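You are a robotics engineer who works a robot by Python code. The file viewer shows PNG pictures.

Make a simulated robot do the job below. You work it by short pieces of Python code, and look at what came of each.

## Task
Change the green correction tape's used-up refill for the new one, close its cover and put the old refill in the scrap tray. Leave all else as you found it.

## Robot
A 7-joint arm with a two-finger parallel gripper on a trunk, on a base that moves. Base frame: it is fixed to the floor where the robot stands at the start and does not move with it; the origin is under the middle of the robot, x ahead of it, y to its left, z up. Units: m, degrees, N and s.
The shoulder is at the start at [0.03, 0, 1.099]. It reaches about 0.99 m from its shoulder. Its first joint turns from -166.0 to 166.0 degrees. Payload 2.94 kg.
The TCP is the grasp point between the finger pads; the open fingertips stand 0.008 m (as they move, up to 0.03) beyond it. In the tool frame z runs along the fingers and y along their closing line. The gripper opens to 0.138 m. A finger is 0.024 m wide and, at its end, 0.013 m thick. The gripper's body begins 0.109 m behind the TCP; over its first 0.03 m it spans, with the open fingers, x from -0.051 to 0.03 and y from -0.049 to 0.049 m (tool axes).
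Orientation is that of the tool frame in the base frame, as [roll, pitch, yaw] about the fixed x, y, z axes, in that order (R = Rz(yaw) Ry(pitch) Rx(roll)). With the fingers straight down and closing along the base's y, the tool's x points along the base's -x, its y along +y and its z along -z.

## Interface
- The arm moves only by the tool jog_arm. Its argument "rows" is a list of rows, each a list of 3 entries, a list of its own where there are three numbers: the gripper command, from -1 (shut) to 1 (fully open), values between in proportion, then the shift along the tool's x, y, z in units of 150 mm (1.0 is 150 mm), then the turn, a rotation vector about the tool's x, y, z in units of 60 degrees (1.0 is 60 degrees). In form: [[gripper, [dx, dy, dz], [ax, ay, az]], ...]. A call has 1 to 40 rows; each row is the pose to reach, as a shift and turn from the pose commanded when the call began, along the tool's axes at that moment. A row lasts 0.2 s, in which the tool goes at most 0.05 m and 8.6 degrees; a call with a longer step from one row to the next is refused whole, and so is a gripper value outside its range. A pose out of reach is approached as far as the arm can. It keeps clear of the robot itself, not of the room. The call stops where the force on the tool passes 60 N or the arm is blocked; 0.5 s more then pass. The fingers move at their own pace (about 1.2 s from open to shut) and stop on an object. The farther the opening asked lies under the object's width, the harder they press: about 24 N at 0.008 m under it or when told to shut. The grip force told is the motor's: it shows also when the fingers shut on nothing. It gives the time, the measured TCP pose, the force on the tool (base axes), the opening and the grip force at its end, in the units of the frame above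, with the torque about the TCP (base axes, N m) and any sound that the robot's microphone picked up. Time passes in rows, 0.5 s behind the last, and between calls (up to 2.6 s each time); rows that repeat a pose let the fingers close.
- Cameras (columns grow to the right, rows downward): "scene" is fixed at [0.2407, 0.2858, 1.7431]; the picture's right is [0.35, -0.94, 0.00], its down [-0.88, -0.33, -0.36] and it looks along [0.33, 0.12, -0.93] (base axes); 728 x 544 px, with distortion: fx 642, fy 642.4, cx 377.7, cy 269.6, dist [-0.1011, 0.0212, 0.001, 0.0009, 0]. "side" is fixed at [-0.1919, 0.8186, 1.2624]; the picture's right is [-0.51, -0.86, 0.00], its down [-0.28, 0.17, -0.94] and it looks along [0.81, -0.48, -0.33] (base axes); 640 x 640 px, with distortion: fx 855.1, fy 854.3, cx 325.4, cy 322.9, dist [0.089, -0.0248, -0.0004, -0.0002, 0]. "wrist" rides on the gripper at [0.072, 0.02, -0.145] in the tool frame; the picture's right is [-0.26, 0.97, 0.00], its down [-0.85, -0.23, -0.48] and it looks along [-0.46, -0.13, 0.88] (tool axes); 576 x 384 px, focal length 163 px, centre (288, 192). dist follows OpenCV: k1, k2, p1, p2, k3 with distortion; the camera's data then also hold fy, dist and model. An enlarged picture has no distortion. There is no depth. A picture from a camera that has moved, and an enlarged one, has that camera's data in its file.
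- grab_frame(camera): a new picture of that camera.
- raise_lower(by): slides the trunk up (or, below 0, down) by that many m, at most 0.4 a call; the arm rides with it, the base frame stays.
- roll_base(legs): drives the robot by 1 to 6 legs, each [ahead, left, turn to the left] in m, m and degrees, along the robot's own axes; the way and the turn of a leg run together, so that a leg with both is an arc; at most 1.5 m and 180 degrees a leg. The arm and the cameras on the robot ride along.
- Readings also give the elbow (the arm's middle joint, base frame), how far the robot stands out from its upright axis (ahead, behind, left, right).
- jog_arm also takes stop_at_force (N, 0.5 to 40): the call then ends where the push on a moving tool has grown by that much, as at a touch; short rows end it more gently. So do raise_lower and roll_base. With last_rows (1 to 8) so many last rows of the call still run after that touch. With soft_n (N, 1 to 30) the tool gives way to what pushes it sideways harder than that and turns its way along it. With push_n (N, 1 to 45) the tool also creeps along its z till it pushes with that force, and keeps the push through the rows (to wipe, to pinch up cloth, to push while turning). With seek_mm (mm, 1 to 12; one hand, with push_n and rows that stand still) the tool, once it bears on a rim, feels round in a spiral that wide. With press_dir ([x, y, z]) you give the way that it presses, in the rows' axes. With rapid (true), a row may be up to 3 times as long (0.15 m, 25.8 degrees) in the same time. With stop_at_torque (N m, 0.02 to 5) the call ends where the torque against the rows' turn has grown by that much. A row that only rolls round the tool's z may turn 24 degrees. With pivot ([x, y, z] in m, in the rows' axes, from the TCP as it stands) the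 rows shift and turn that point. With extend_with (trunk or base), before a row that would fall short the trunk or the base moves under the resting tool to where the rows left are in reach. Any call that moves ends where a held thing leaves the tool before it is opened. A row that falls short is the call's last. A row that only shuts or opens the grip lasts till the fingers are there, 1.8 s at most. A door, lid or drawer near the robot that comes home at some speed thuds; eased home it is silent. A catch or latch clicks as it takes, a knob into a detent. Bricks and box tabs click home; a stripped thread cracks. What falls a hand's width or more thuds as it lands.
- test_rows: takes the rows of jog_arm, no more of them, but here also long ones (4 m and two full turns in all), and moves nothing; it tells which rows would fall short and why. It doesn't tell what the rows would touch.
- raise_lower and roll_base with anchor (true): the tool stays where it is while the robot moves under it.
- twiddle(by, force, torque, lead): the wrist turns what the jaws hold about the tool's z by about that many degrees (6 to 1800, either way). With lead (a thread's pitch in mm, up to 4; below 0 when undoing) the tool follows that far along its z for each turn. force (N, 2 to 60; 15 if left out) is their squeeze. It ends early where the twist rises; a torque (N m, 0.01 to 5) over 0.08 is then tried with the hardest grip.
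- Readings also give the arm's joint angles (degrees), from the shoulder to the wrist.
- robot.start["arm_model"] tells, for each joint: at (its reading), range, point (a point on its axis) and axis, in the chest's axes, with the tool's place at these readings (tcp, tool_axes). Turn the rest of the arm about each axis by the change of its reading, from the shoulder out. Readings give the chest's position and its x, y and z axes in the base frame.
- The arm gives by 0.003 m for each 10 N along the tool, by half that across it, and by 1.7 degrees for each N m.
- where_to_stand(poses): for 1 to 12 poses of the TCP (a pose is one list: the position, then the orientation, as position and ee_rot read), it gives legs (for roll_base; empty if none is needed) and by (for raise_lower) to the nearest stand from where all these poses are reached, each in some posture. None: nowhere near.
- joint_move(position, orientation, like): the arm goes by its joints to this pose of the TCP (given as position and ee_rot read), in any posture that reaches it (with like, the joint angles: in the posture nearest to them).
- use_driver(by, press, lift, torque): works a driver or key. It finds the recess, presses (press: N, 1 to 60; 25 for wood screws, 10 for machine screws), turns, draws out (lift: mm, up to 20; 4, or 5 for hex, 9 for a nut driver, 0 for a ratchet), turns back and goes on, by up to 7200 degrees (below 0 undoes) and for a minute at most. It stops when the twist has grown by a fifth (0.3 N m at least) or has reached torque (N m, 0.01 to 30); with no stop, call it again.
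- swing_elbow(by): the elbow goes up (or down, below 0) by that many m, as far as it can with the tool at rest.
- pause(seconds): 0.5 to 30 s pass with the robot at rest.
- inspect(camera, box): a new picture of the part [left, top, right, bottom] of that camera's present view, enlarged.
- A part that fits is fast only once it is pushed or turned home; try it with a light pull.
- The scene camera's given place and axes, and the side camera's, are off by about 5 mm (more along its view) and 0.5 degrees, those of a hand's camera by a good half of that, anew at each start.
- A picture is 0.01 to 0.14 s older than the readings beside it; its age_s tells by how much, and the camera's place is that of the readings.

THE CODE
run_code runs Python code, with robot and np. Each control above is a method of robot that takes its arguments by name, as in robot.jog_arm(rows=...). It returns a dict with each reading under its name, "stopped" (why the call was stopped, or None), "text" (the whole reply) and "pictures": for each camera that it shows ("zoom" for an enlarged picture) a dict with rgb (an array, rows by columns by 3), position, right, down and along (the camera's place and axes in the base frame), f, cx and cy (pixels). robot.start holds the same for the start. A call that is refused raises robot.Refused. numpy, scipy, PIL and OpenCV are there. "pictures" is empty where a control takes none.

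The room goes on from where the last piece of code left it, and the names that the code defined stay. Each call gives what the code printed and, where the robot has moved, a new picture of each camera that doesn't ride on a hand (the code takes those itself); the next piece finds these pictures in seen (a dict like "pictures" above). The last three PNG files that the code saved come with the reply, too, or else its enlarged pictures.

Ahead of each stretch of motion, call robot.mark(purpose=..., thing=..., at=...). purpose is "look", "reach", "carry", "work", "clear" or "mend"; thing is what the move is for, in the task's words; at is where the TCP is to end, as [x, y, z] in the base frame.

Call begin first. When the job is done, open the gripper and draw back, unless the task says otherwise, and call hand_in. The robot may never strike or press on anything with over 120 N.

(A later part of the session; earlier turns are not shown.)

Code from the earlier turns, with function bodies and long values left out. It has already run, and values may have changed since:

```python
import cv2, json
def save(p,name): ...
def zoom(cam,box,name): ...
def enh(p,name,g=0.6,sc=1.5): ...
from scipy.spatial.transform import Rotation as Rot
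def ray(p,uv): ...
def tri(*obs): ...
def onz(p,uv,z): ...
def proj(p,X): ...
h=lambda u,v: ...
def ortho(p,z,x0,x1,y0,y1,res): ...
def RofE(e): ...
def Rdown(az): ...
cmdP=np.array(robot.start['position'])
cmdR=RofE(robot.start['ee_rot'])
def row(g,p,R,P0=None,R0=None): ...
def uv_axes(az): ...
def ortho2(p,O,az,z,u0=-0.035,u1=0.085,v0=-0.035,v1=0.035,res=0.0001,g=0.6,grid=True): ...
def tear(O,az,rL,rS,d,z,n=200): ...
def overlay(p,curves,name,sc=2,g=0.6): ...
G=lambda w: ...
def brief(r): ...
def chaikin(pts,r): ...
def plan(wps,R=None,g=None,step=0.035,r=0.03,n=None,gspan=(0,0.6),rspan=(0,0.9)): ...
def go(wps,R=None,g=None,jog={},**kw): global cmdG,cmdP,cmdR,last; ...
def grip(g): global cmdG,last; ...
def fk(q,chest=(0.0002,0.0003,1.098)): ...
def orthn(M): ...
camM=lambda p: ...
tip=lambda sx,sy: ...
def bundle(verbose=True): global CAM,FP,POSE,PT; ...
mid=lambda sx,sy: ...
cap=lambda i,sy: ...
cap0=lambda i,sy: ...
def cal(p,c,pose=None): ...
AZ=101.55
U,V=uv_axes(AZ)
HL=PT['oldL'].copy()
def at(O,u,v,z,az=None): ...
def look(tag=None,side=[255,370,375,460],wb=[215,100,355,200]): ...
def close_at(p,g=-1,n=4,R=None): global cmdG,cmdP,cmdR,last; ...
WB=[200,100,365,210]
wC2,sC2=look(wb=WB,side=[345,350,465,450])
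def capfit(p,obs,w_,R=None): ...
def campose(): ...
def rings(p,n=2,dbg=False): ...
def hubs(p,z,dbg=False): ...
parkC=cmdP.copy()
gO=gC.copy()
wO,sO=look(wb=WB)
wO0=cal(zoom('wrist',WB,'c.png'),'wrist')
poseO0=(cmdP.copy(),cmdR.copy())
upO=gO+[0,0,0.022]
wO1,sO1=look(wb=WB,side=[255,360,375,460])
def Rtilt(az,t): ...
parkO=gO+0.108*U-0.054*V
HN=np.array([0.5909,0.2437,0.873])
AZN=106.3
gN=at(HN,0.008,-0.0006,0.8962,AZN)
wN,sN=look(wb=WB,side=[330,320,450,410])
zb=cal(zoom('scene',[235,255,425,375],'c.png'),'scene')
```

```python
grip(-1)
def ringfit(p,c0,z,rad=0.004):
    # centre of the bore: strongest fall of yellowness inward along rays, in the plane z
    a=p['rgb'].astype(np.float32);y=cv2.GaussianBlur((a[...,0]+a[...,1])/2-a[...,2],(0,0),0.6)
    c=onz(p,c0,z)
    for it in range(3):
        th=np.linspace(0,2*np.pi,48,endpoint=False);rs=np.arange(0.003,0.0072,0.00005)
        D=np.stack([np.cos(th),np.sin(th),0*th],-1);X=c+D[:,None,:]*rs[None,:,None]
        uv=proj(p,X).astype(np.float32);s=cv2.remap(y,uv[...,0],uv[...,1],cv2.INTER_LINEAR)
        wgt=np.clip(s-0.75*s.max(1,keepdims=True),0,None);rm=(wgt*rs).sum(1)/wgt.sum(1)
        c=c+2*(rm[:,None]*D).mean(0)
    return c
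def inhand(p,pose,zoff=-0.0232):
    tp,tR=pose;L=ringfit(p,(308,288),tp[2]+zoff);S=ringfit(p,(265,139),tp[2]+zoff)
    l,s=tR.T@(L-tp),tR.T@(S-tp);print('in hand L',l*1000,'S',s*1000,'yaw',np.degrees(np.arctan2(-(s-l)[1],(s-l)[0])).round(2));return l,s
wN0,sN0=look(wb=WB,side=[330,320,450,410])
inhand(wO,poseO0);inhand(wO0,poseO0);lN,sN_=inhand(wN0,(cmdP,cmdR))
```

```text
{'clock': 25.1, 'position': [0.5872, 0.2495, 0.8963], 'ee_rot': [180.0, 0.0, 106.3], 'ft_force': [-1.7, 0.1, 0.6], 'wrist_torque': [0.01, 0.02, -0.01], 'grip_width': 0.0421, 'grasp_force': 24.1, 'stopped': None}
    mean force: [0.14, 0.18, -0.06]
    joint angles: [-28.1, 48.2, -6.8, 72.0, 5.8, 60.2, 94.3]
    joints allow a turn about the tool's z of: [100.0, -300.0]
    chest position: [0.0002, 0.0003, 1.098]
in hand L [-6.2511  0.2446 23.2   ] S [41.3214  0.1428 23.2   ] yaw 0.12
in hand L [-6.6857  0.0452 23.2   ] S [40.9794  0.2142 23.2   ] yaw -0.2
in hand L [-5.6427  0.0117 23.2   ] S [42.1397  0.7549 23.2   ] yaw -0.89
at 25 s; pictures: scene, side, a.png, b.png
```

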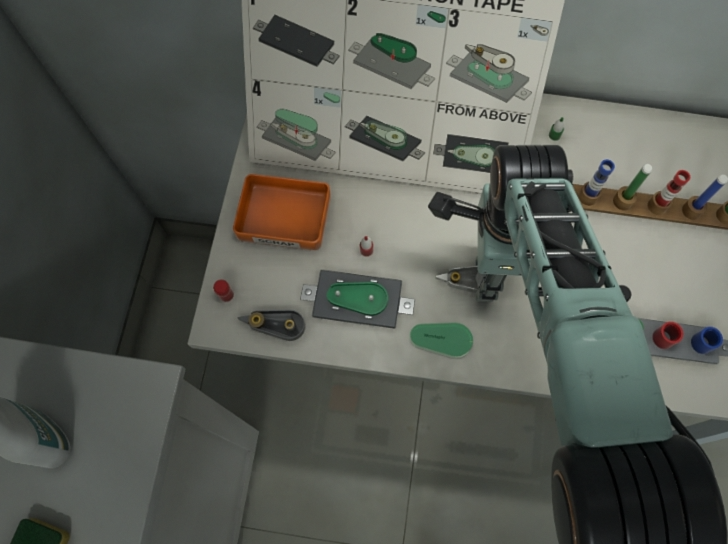

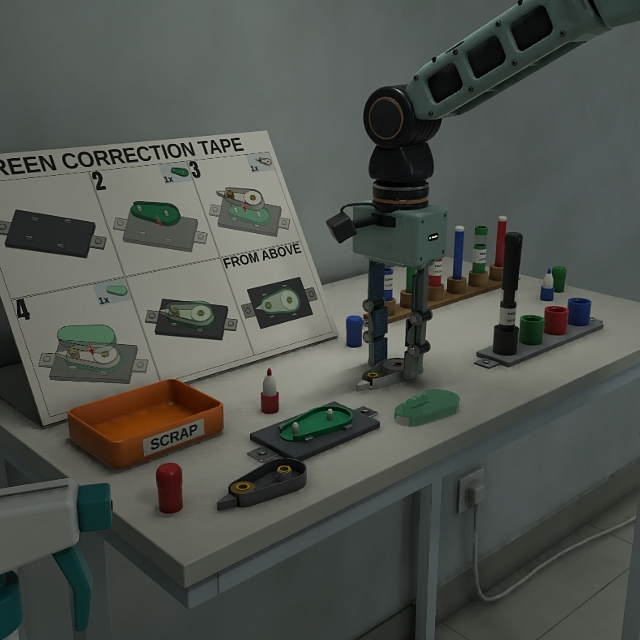

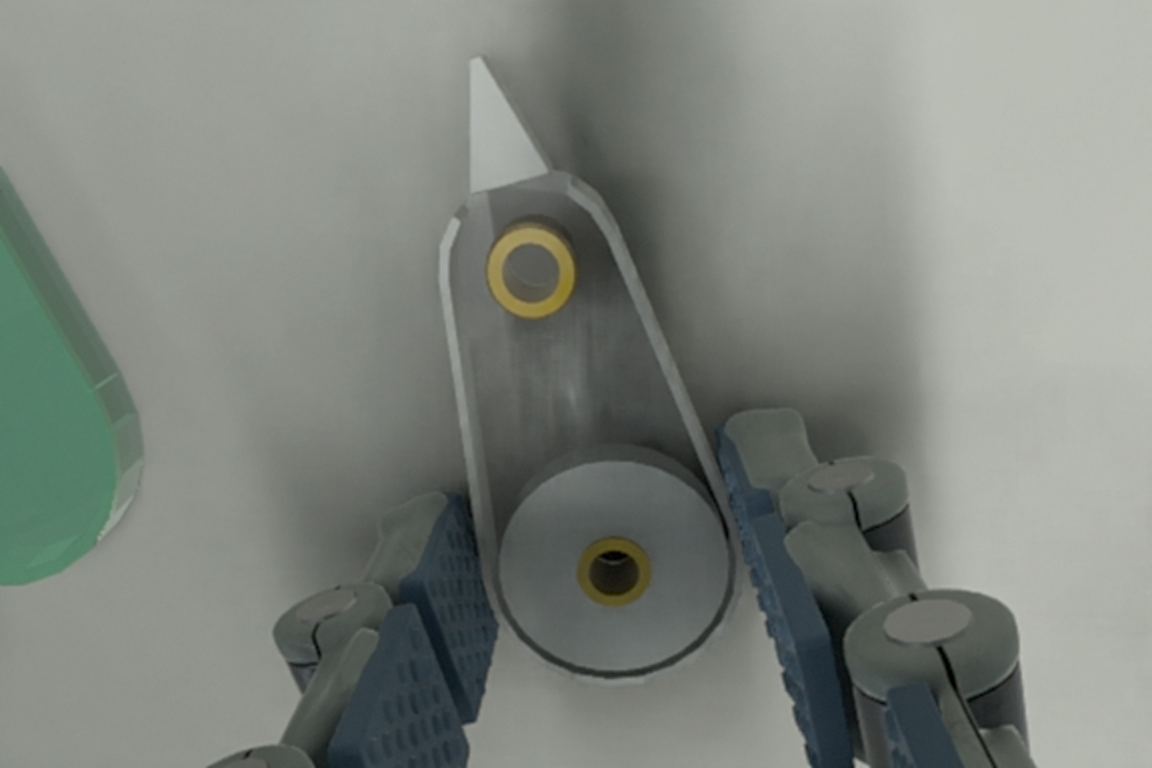

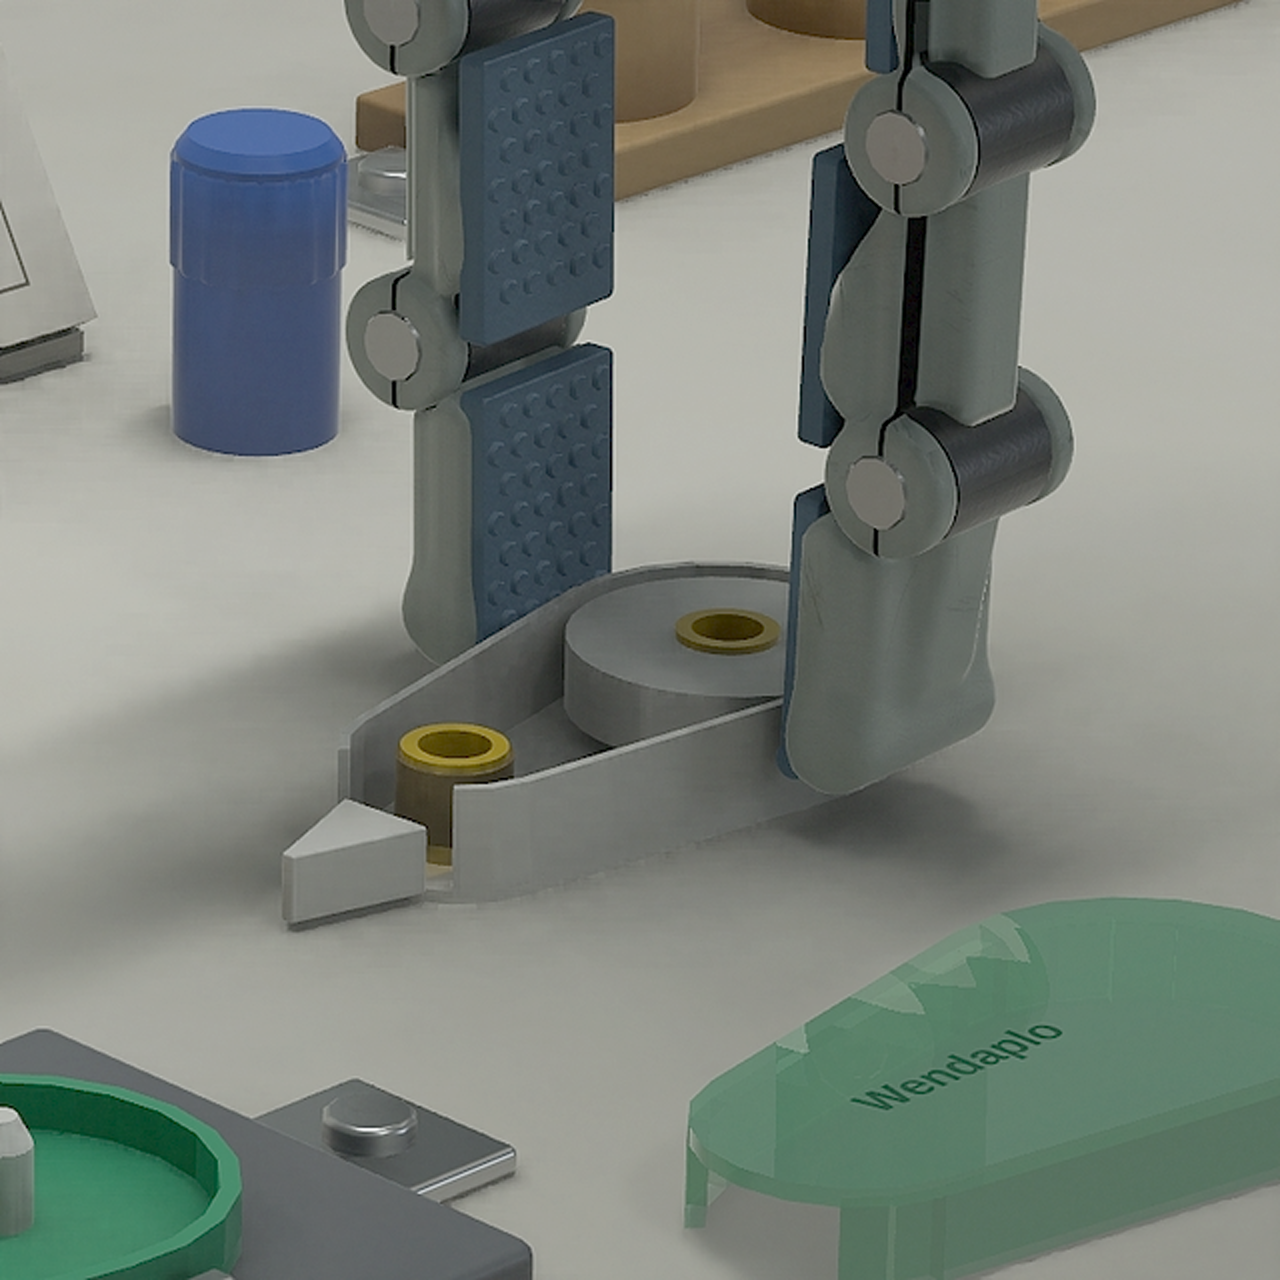

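```python
tN=gO-0.0009*U+0.0001*V;tN[2]=0.9065
robot.mark(purpose='carry',thing='new refill',at=tN.tolist())
go([np.r_[gN[:2],0.938],np.r_[tN[:2],0.940],tN+[0,0,0.016]],Rdown(AZ+0.7),r=0.025,step=0.03,rspan=(0.15,0.8))
wN1,sN1=look(wb=WB,side=[255,360,375,460])
lN,sN_=inhand(wN1,(cmdP,cmdR))
# the held refill as the side camera sees it, against the vertical lines through the pegs
ln=lambda O:np.array([[O[0],O[1],z] for z in (0.87,0.91)])
overlay(sN1,[ln(PT['oldS']),ln(PT['oldL']),tear(HL,AZ,0.021,0.013,0.048,0.8833+0.016)],'b.png')
```

```text
{'clock': 27.7, 'position': [0.5037, 0.3994, 0.922], 'ee_rot': [-179.7, 0.1, 102.4], 'ft_force': [0.7, -0.1, -0.1], 'wrist_torque': [-0.01, -0.01, 0.0], 'grip_width': 0.0421, 'grasp_force': 23.7, 'stopped': None}
    joint angles: [-44.2, 48.1, -7.3, 67.8, 6.1, 64.7, 114.3]
    joints allow a turn about the tool's z of: [70.0, -320.0]
    chest position: [0.0002, 0.0003, 1.098]
    err mm [ 0.6829 -0.6428 -0.5   ]
in hand L [-5.6262  0.0259 23.2   ] S [42.1228  0.7545 23.2   ] yaw -0.87
at 28 s; pictures: scene, side, a.png, b.png
```

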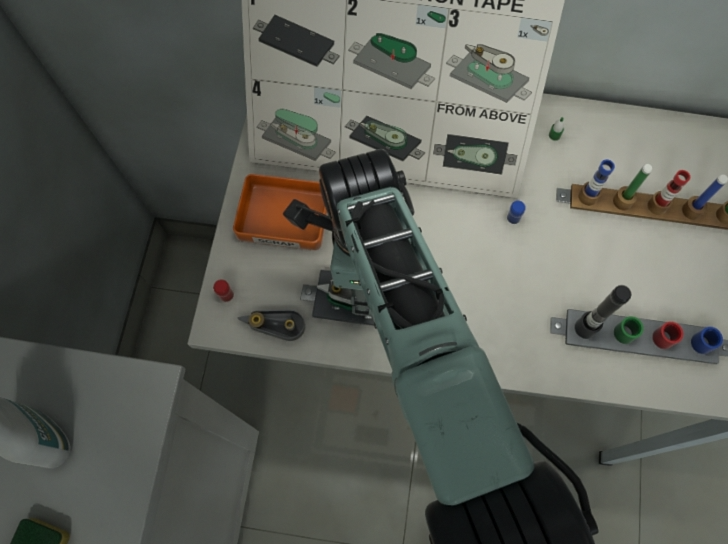

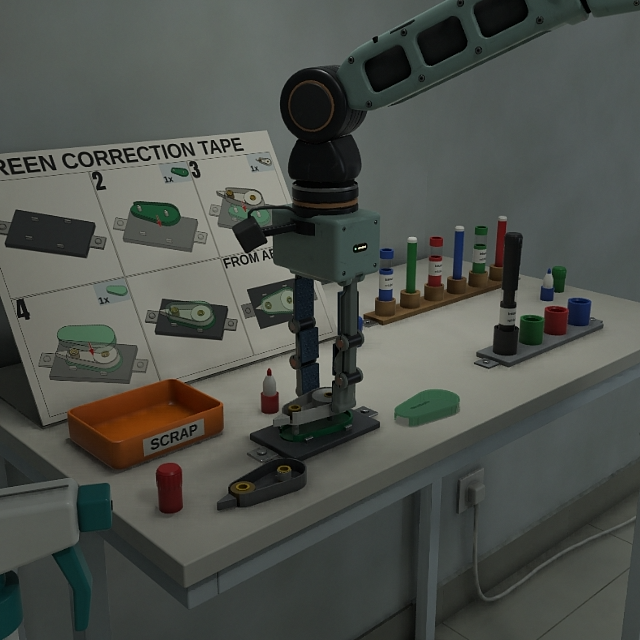

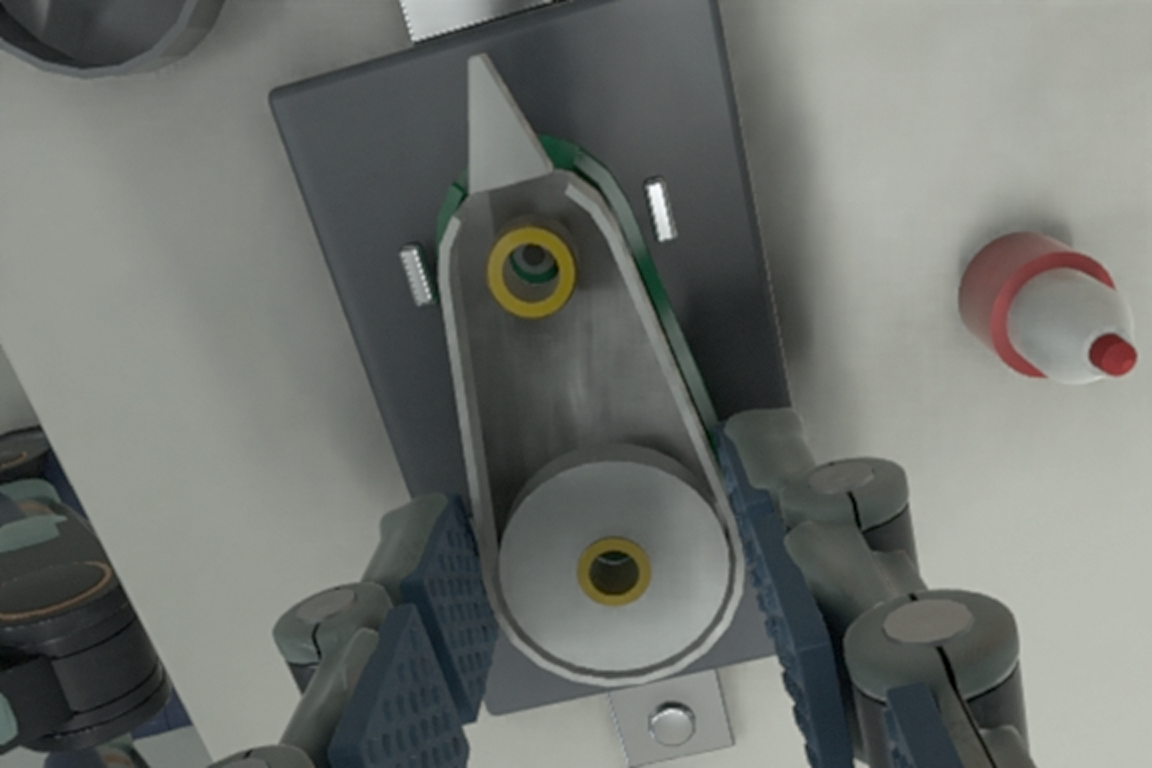

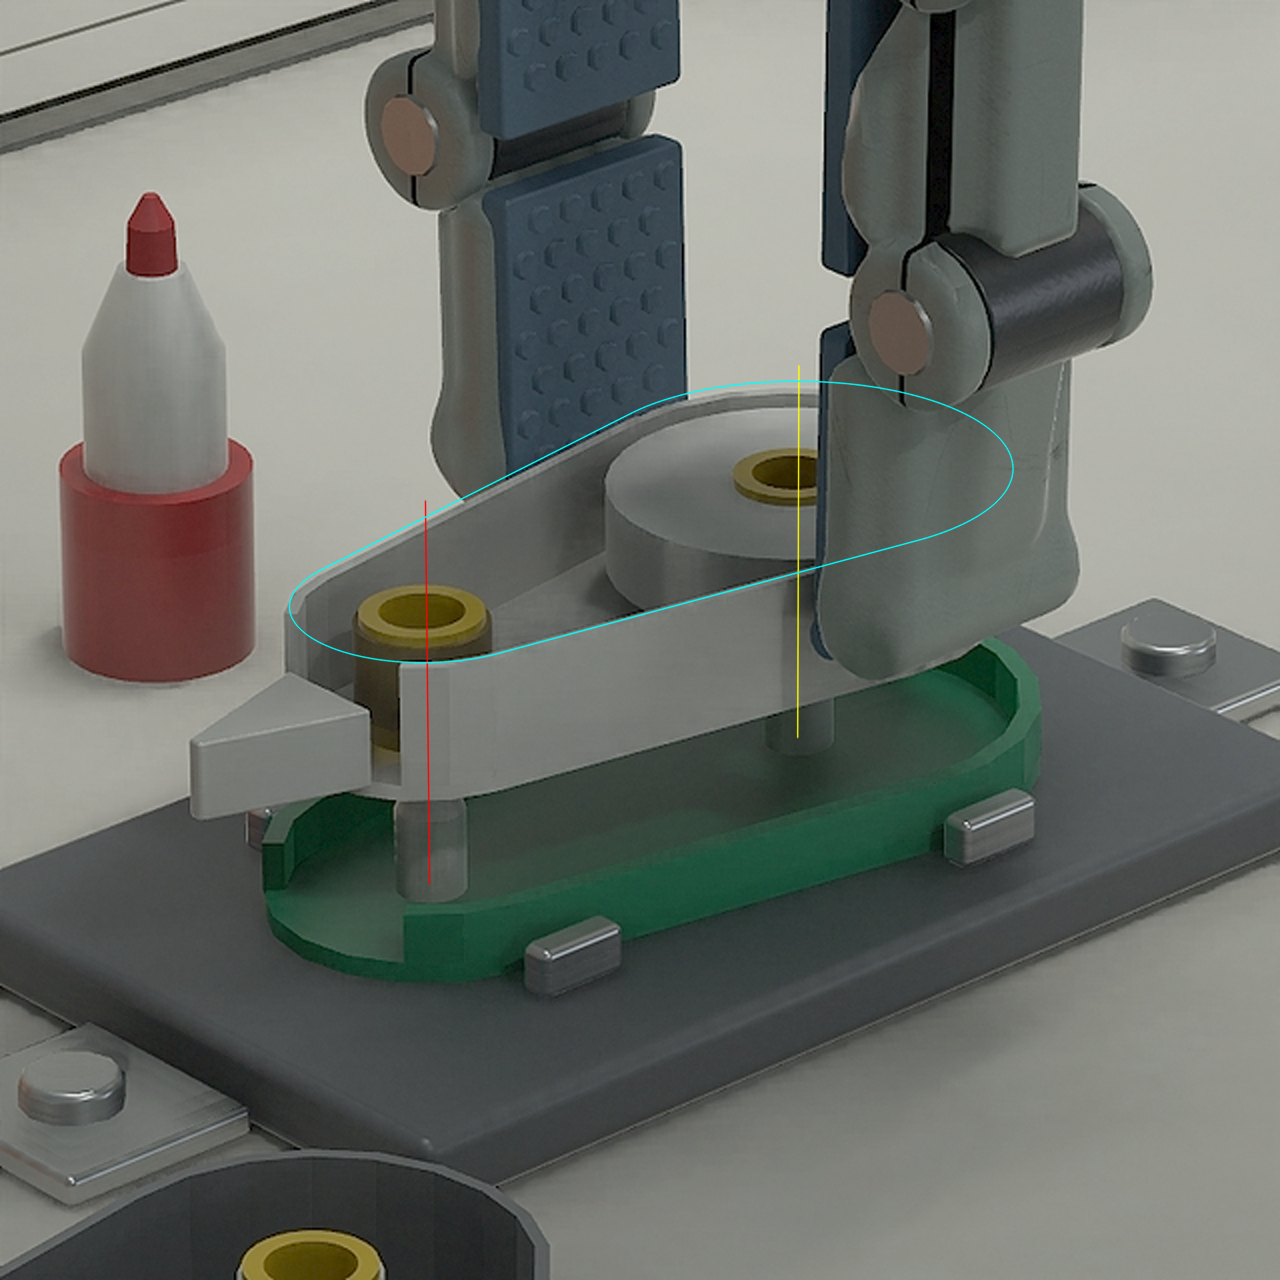

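```python
robot.mark(purpose='work',thing='new refill',at=tN.tolist())
go([tN-[0,0,0.003]],n=7,jog=dict(stop_at_force=6))
wN2,sN2=look(wb=WB)
overlay(sN2,[tear(HL,AZ,0.021,0.013,0.048,0.8833)],'b.png')
print(fk(last['joint angles']))
```

```text
{'clock': 30.0, 'position': [0.5011, 0.3998, 0.9071], 'ee_rot': [-180.0, -0.1, 102.4], 'ft_force': [-0.8, 0.3, 1.4], 'wrist_torque': [-0.01, 0.01, 0.02], 'grip_width': 0.0421, 'grasp_force': 23.9, 'stopped': "stopped in row 7: the force on the tool changed by as much as was asked; the commanded pose now lies on the row's line, as far along as the tool got"}
    joint angles: [-43.5, 48.7, -5.8, 69.1, 4.9, 62.4, 115.1]
    joints allow a turn about the tool's z of: [80.0, -320.0]
    chest position: [0.0002, 0.0003, 1.0979]
    stopped in row 7: the force on the tool changed by as much as was asked; the commanded pose now lies on the row's line, as far along as the tool got
    err mm [-1.9171 -0.2428  3.6   ]
(array([0.5025, 0.3998, 0.9062]), array([179.9754,  -0.008 , 102.2936]))
at 30 s; pictures: scene, side, a.png, b.png
```

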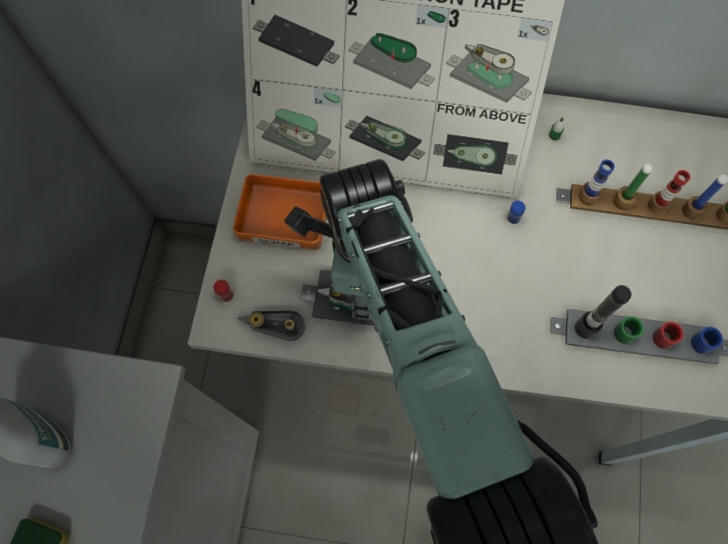

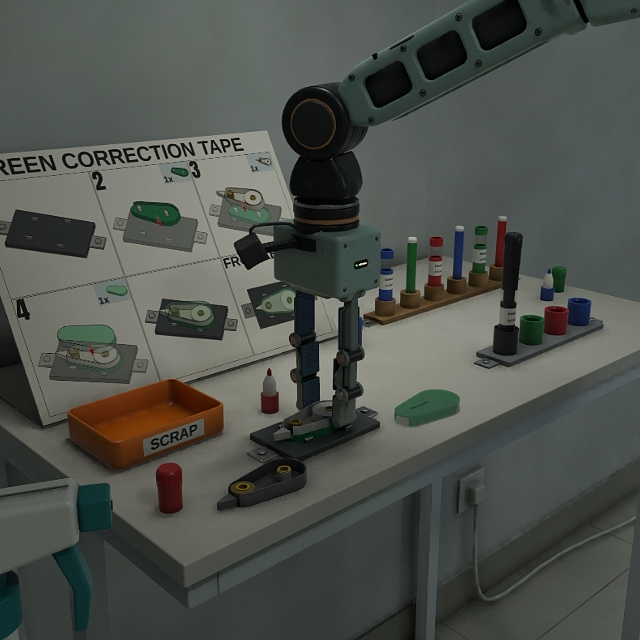

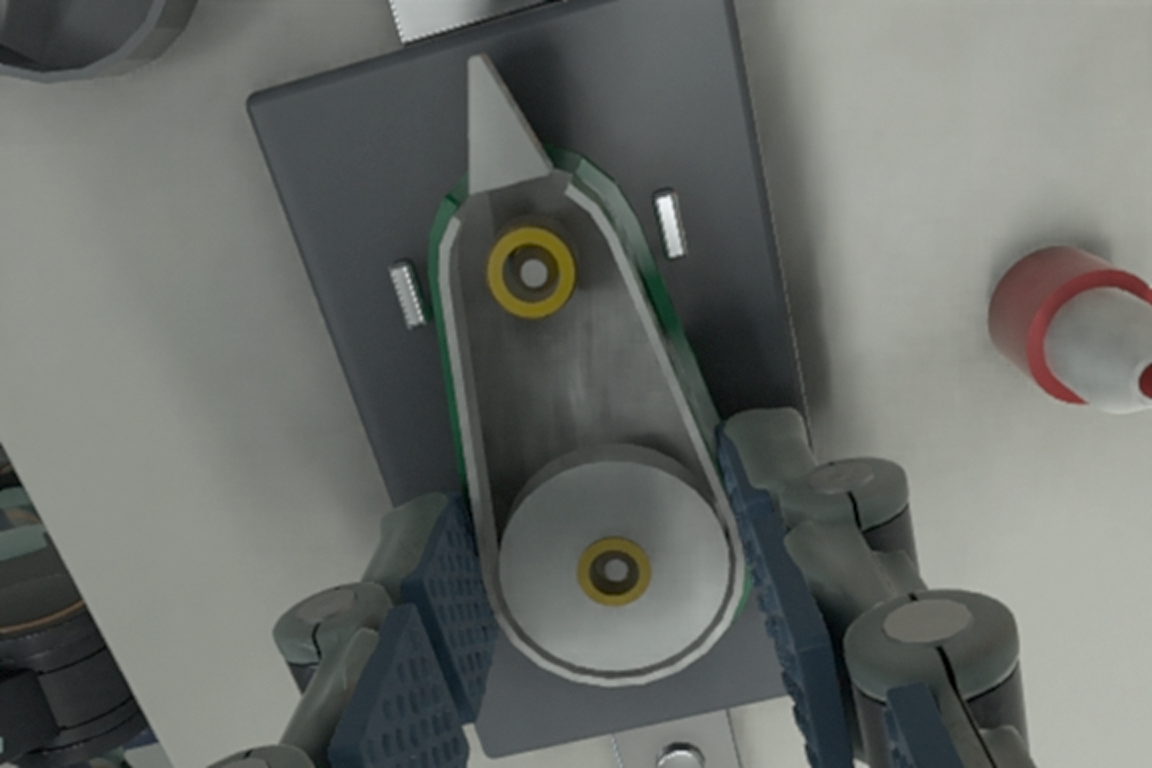

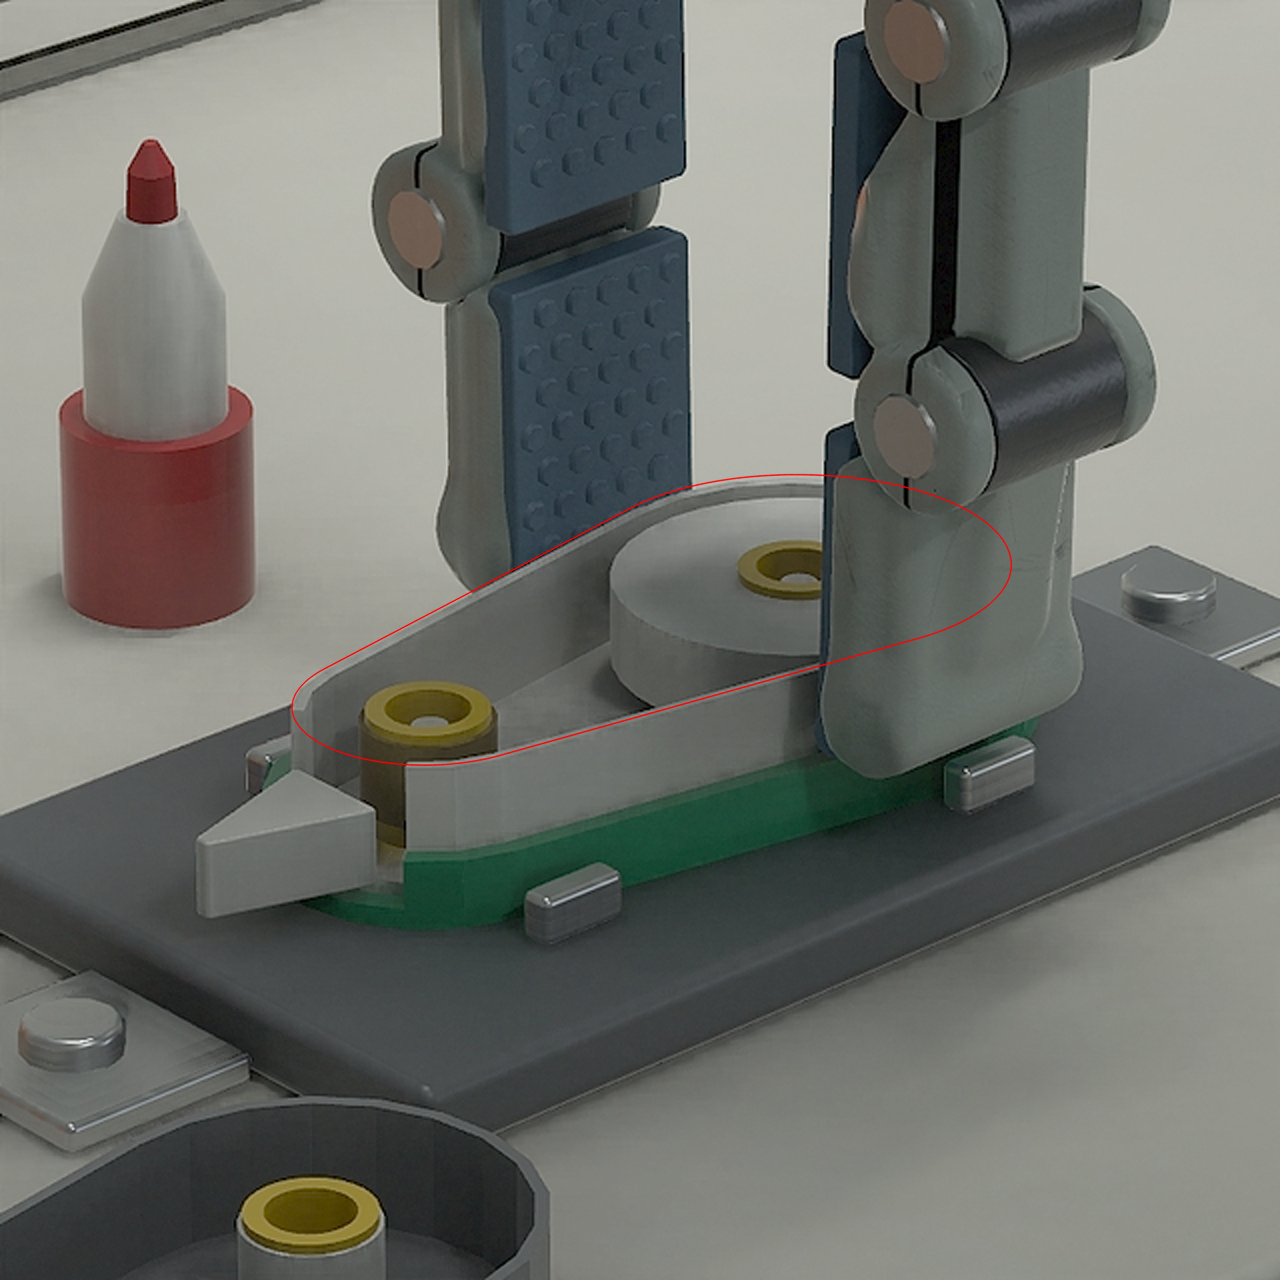

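```python
cmdP[2]=0.9062
robot.mark(purpose='clear',thing='new refill',at=(cmdP+[0,0,0.028]).tolist())
grip(G(0.062))
robot.mark(purpose='reach',thing='cover of the green correction tape',at=parkC.tolist())
go([np.r_[cmdP[:2],0.938],np.r_[parkC[:2],0.934],parkC],Rdown(AZ),r=0.025,step=0.03)
wC3,sC3=look(wb=WB,side=[345,350,465,450])
zo2=zoom('scene',[310,265,400,330],'c.png');enh(zo2,'c.png',sc=2);zo2=cal(zo2,'scene');hubs(zo2,0.8833)
```

```text
{'clock': 30.6, 'position': [0.501, 0.3997, 0.907], 'ee_rot': [-180.0, -0.1, 102.4], 'ft_force': [-0.2, 1.0, 0.3], 'wrist_torque': [0.0, 0.0, 0.03], 'grip_width': 0.0621, 'grasp_force': 0.1, 'stopped': None}
    mean force: [-0.24, -0.01, -0.07]
    joint angles: [-43.5, 48.7, -5.8, 69.1, 4.9, 62.4, 115.1]
    joints allow a turn about the tool's z of: [80.0, -320.0]
    chest position: [0.0002, 0.0003, 1.0979]
{'clock': 32.9, 'position': [0.4852, 0.2704, 0.8907], 'ee_rot': [-179.8, -0.1, 101.4], 'ft_force': [-0.2, -0.1, -0.8], 'wrist_torque': [-0.02, 0.03, 0.01], 'grip_width': 0.0621, 'grasp_force': 0.2, 'stopped': None}
    joint angles: [-35.8, 37.2, -7.1, 94.0, 5.9, 49.4, 104.8]
    joints allow a turn about the tool's z of: [100.0, -320.0]
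    chest position: [0.0003, 0.0003, 1.0979]
    err mm [-1.4173  0.3736 -0.6   ]
hubL [0.5046 0.3935 0.8833] u,v mm 0.4 -0.27 dist 47.98 az 101.44
at 33 s; pictures: scene, side, a.png, b.png, c.png
```

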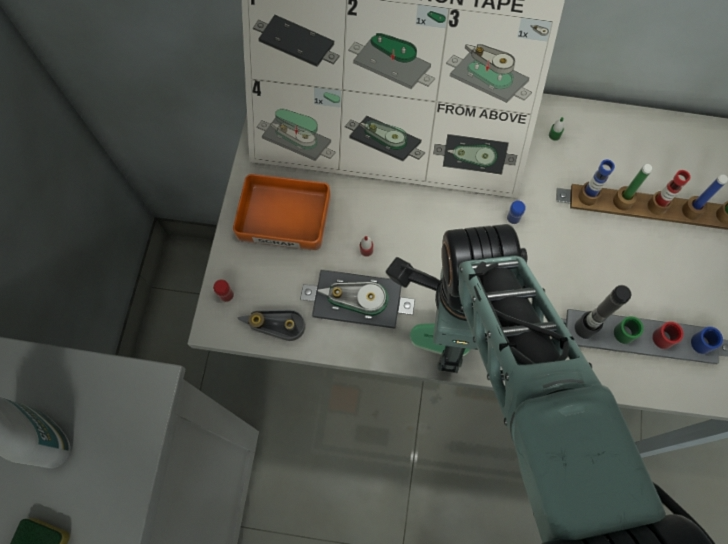

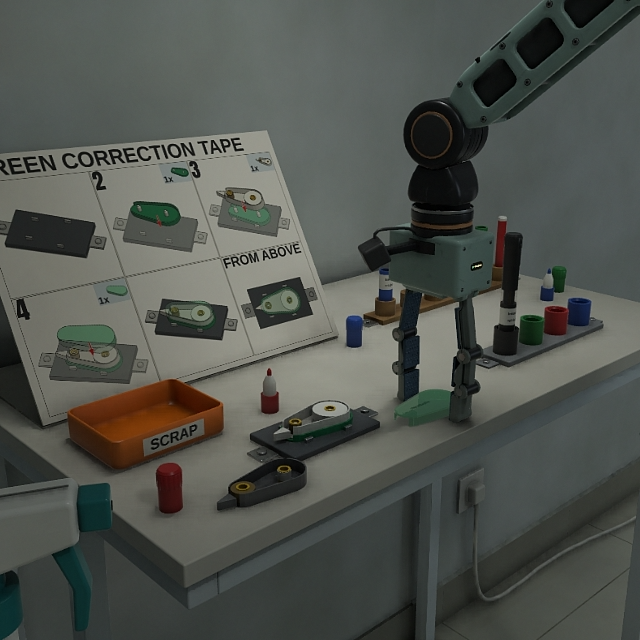

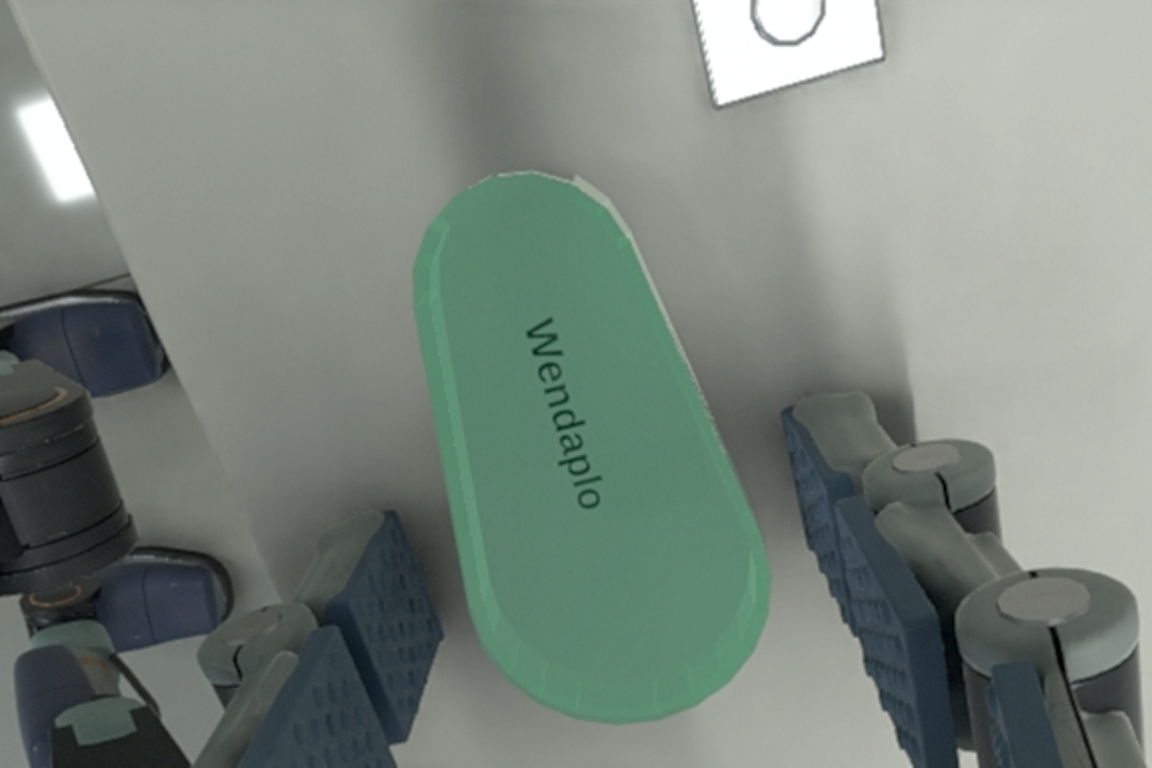

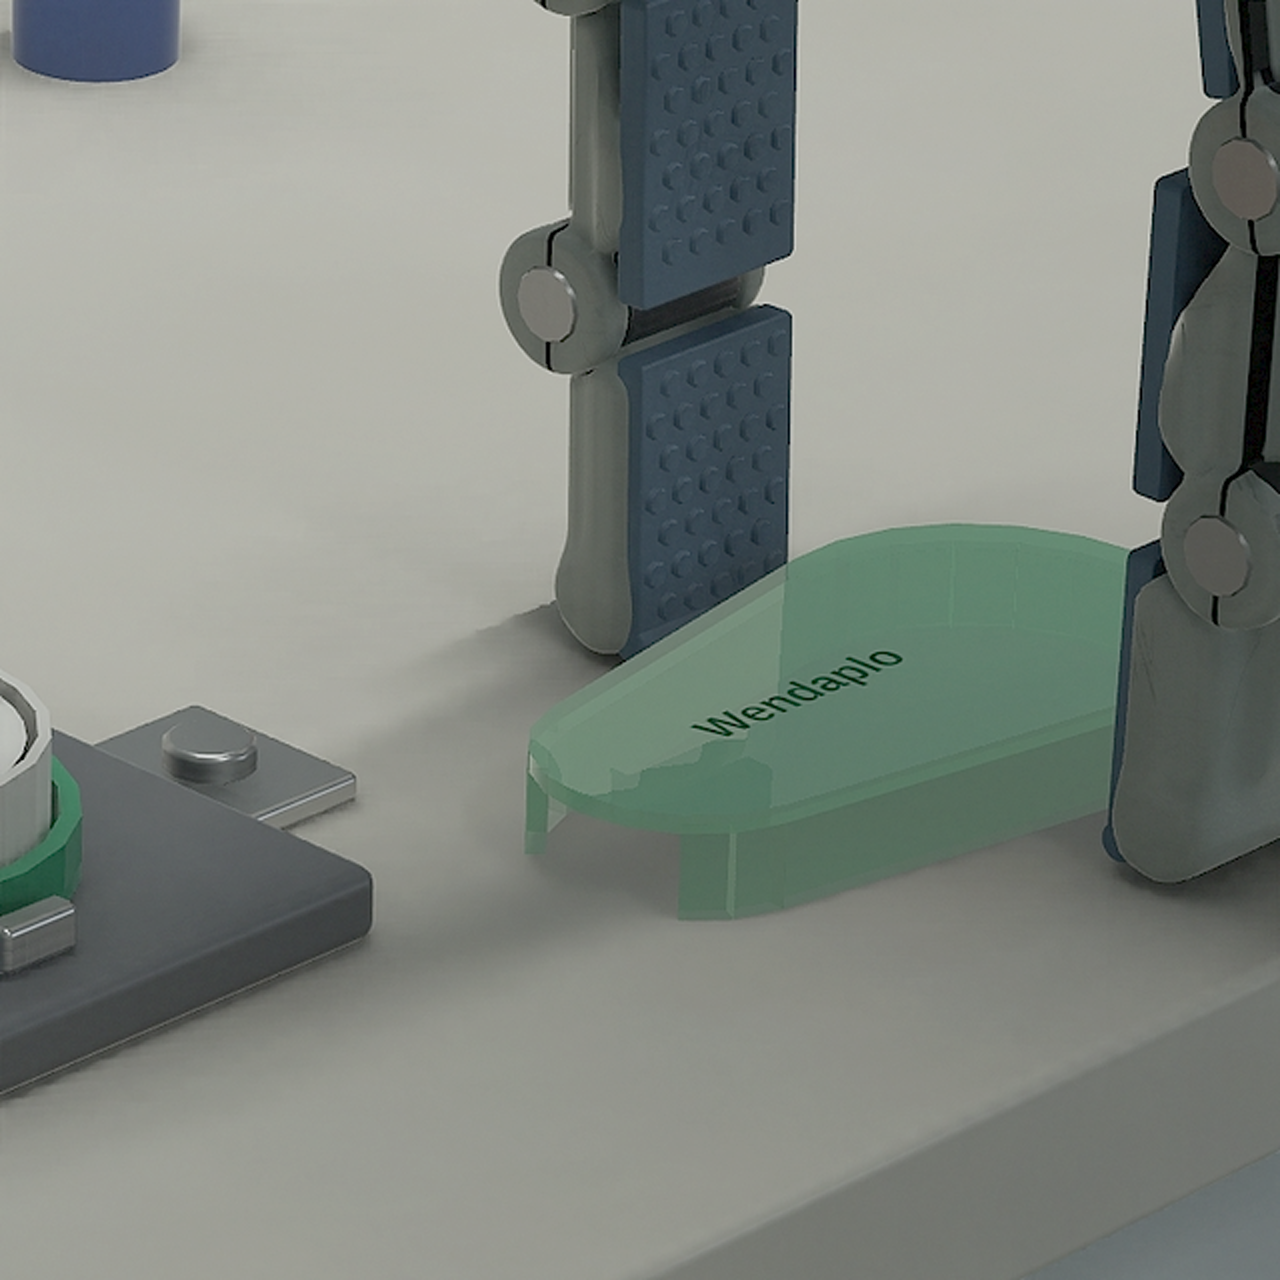

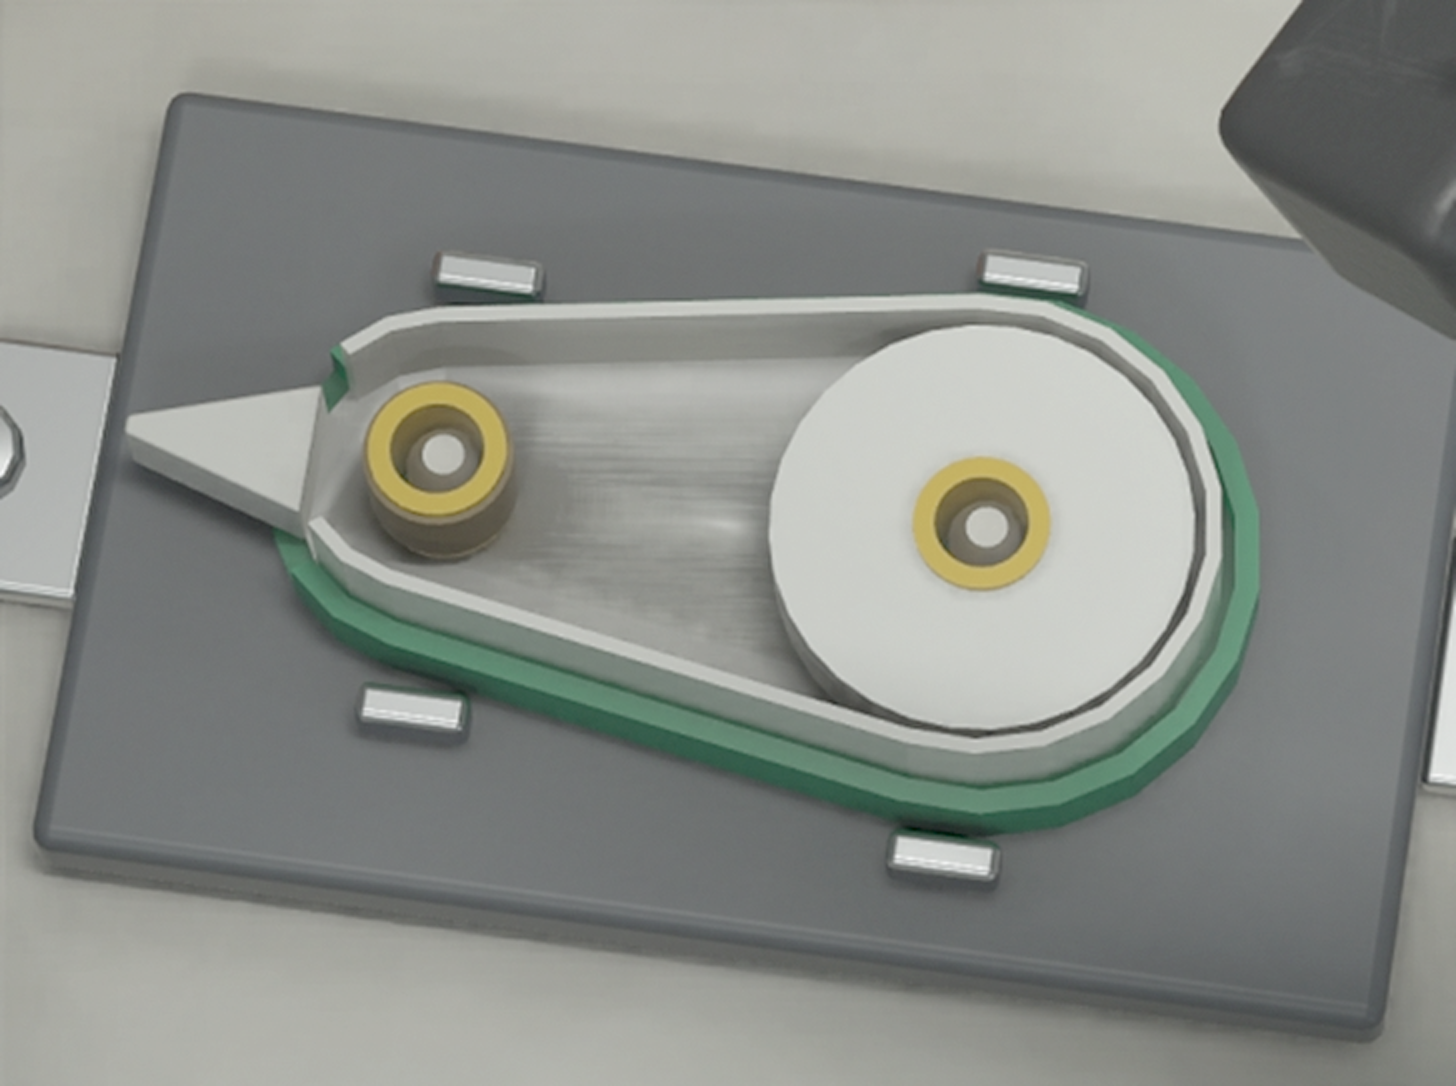

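```python
close_at(parkC-0.0008*U+[0,0,0.0004],n=3)
wC4,sC4=look(wb=WB,side=[345,350,465,450])
def coverfit(p,z=0.0203):
    # outline of the green cover in tool coordinates (top plane)
    q=cal(dict(p,cx=p['cx']+.5,cy=p['cy']+.5),'wrist',(np.zeros(3),np.eye(3)))
    a=p['rgb'].astype(np.float32);g=cv2.GaussianBlur((a[...,1]-a[...,0])/(a[...,1]+a[...,0]+5),(0,0),0.7)
    xs=np.arange(-0.04,0.07,0.0001);ys=np.arange(-0.03,0.03,0.0001);X,Y=np.meshgrid(xs,ys)
    uv=proj(q,np.stack([X,Y,np.full_like(X,z)],-1)).astype(np.float32)
    gg=cv2.remap(g,uv[...,0],uv[...,1],cv2.INTER_CUBIC);im=cv2.remap(a[...,1],uv[...,0],uv[...,1],cv2.INTER_CUBIC)
    m=gg>0.5*np.median(gg[250:350,250:350]);Q=np.stack([X[m],Y[m]],-1);c=Q.mean(0);ev,E=np.linalg.eigh(np.cov(Q.T));d=E[:,1]*np.sign(E[0,1])
    print('centre mm',c*1000,'yaw',-np.degrees(np.arctan2(d[1],d[0])).round(2),'area',m.sum()/100)
    return c,im
c2,i2=coverfit(wC2);c4,i4=coverfit(wC4)
```

```text
{'clock': 34.1, 'position': [0.487, 0.2685, 0.8925], 'ee_rot': [-179.8, -0.1, 101.4], 'ft_force': [-0.6, -0.9, 0.6], 'wrist_torque': [0.0, 0.01, 0.0], 'grip_width': 0.0474, 'grasp_force': 23.6, 'stopped': None}
    mean force: [-0.14, -0.12, -0.01]
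    joint angles: [-35.6, 37.0, -7.2, 94.0, 5.9, 49.5, 104.7]
    joints allow a turn about the tool's z of: [100.0, -320.0]
    chest position: [0.0002, 0.0003, 1.0979]
centre mm [8.5062 0.1227] yaw 3.54 area 3607.95
centre mm [8.791 0.16 ] yaw 3.95 area 3615.74
at 34 s; pictures: scene, side, a.png, b.png
```

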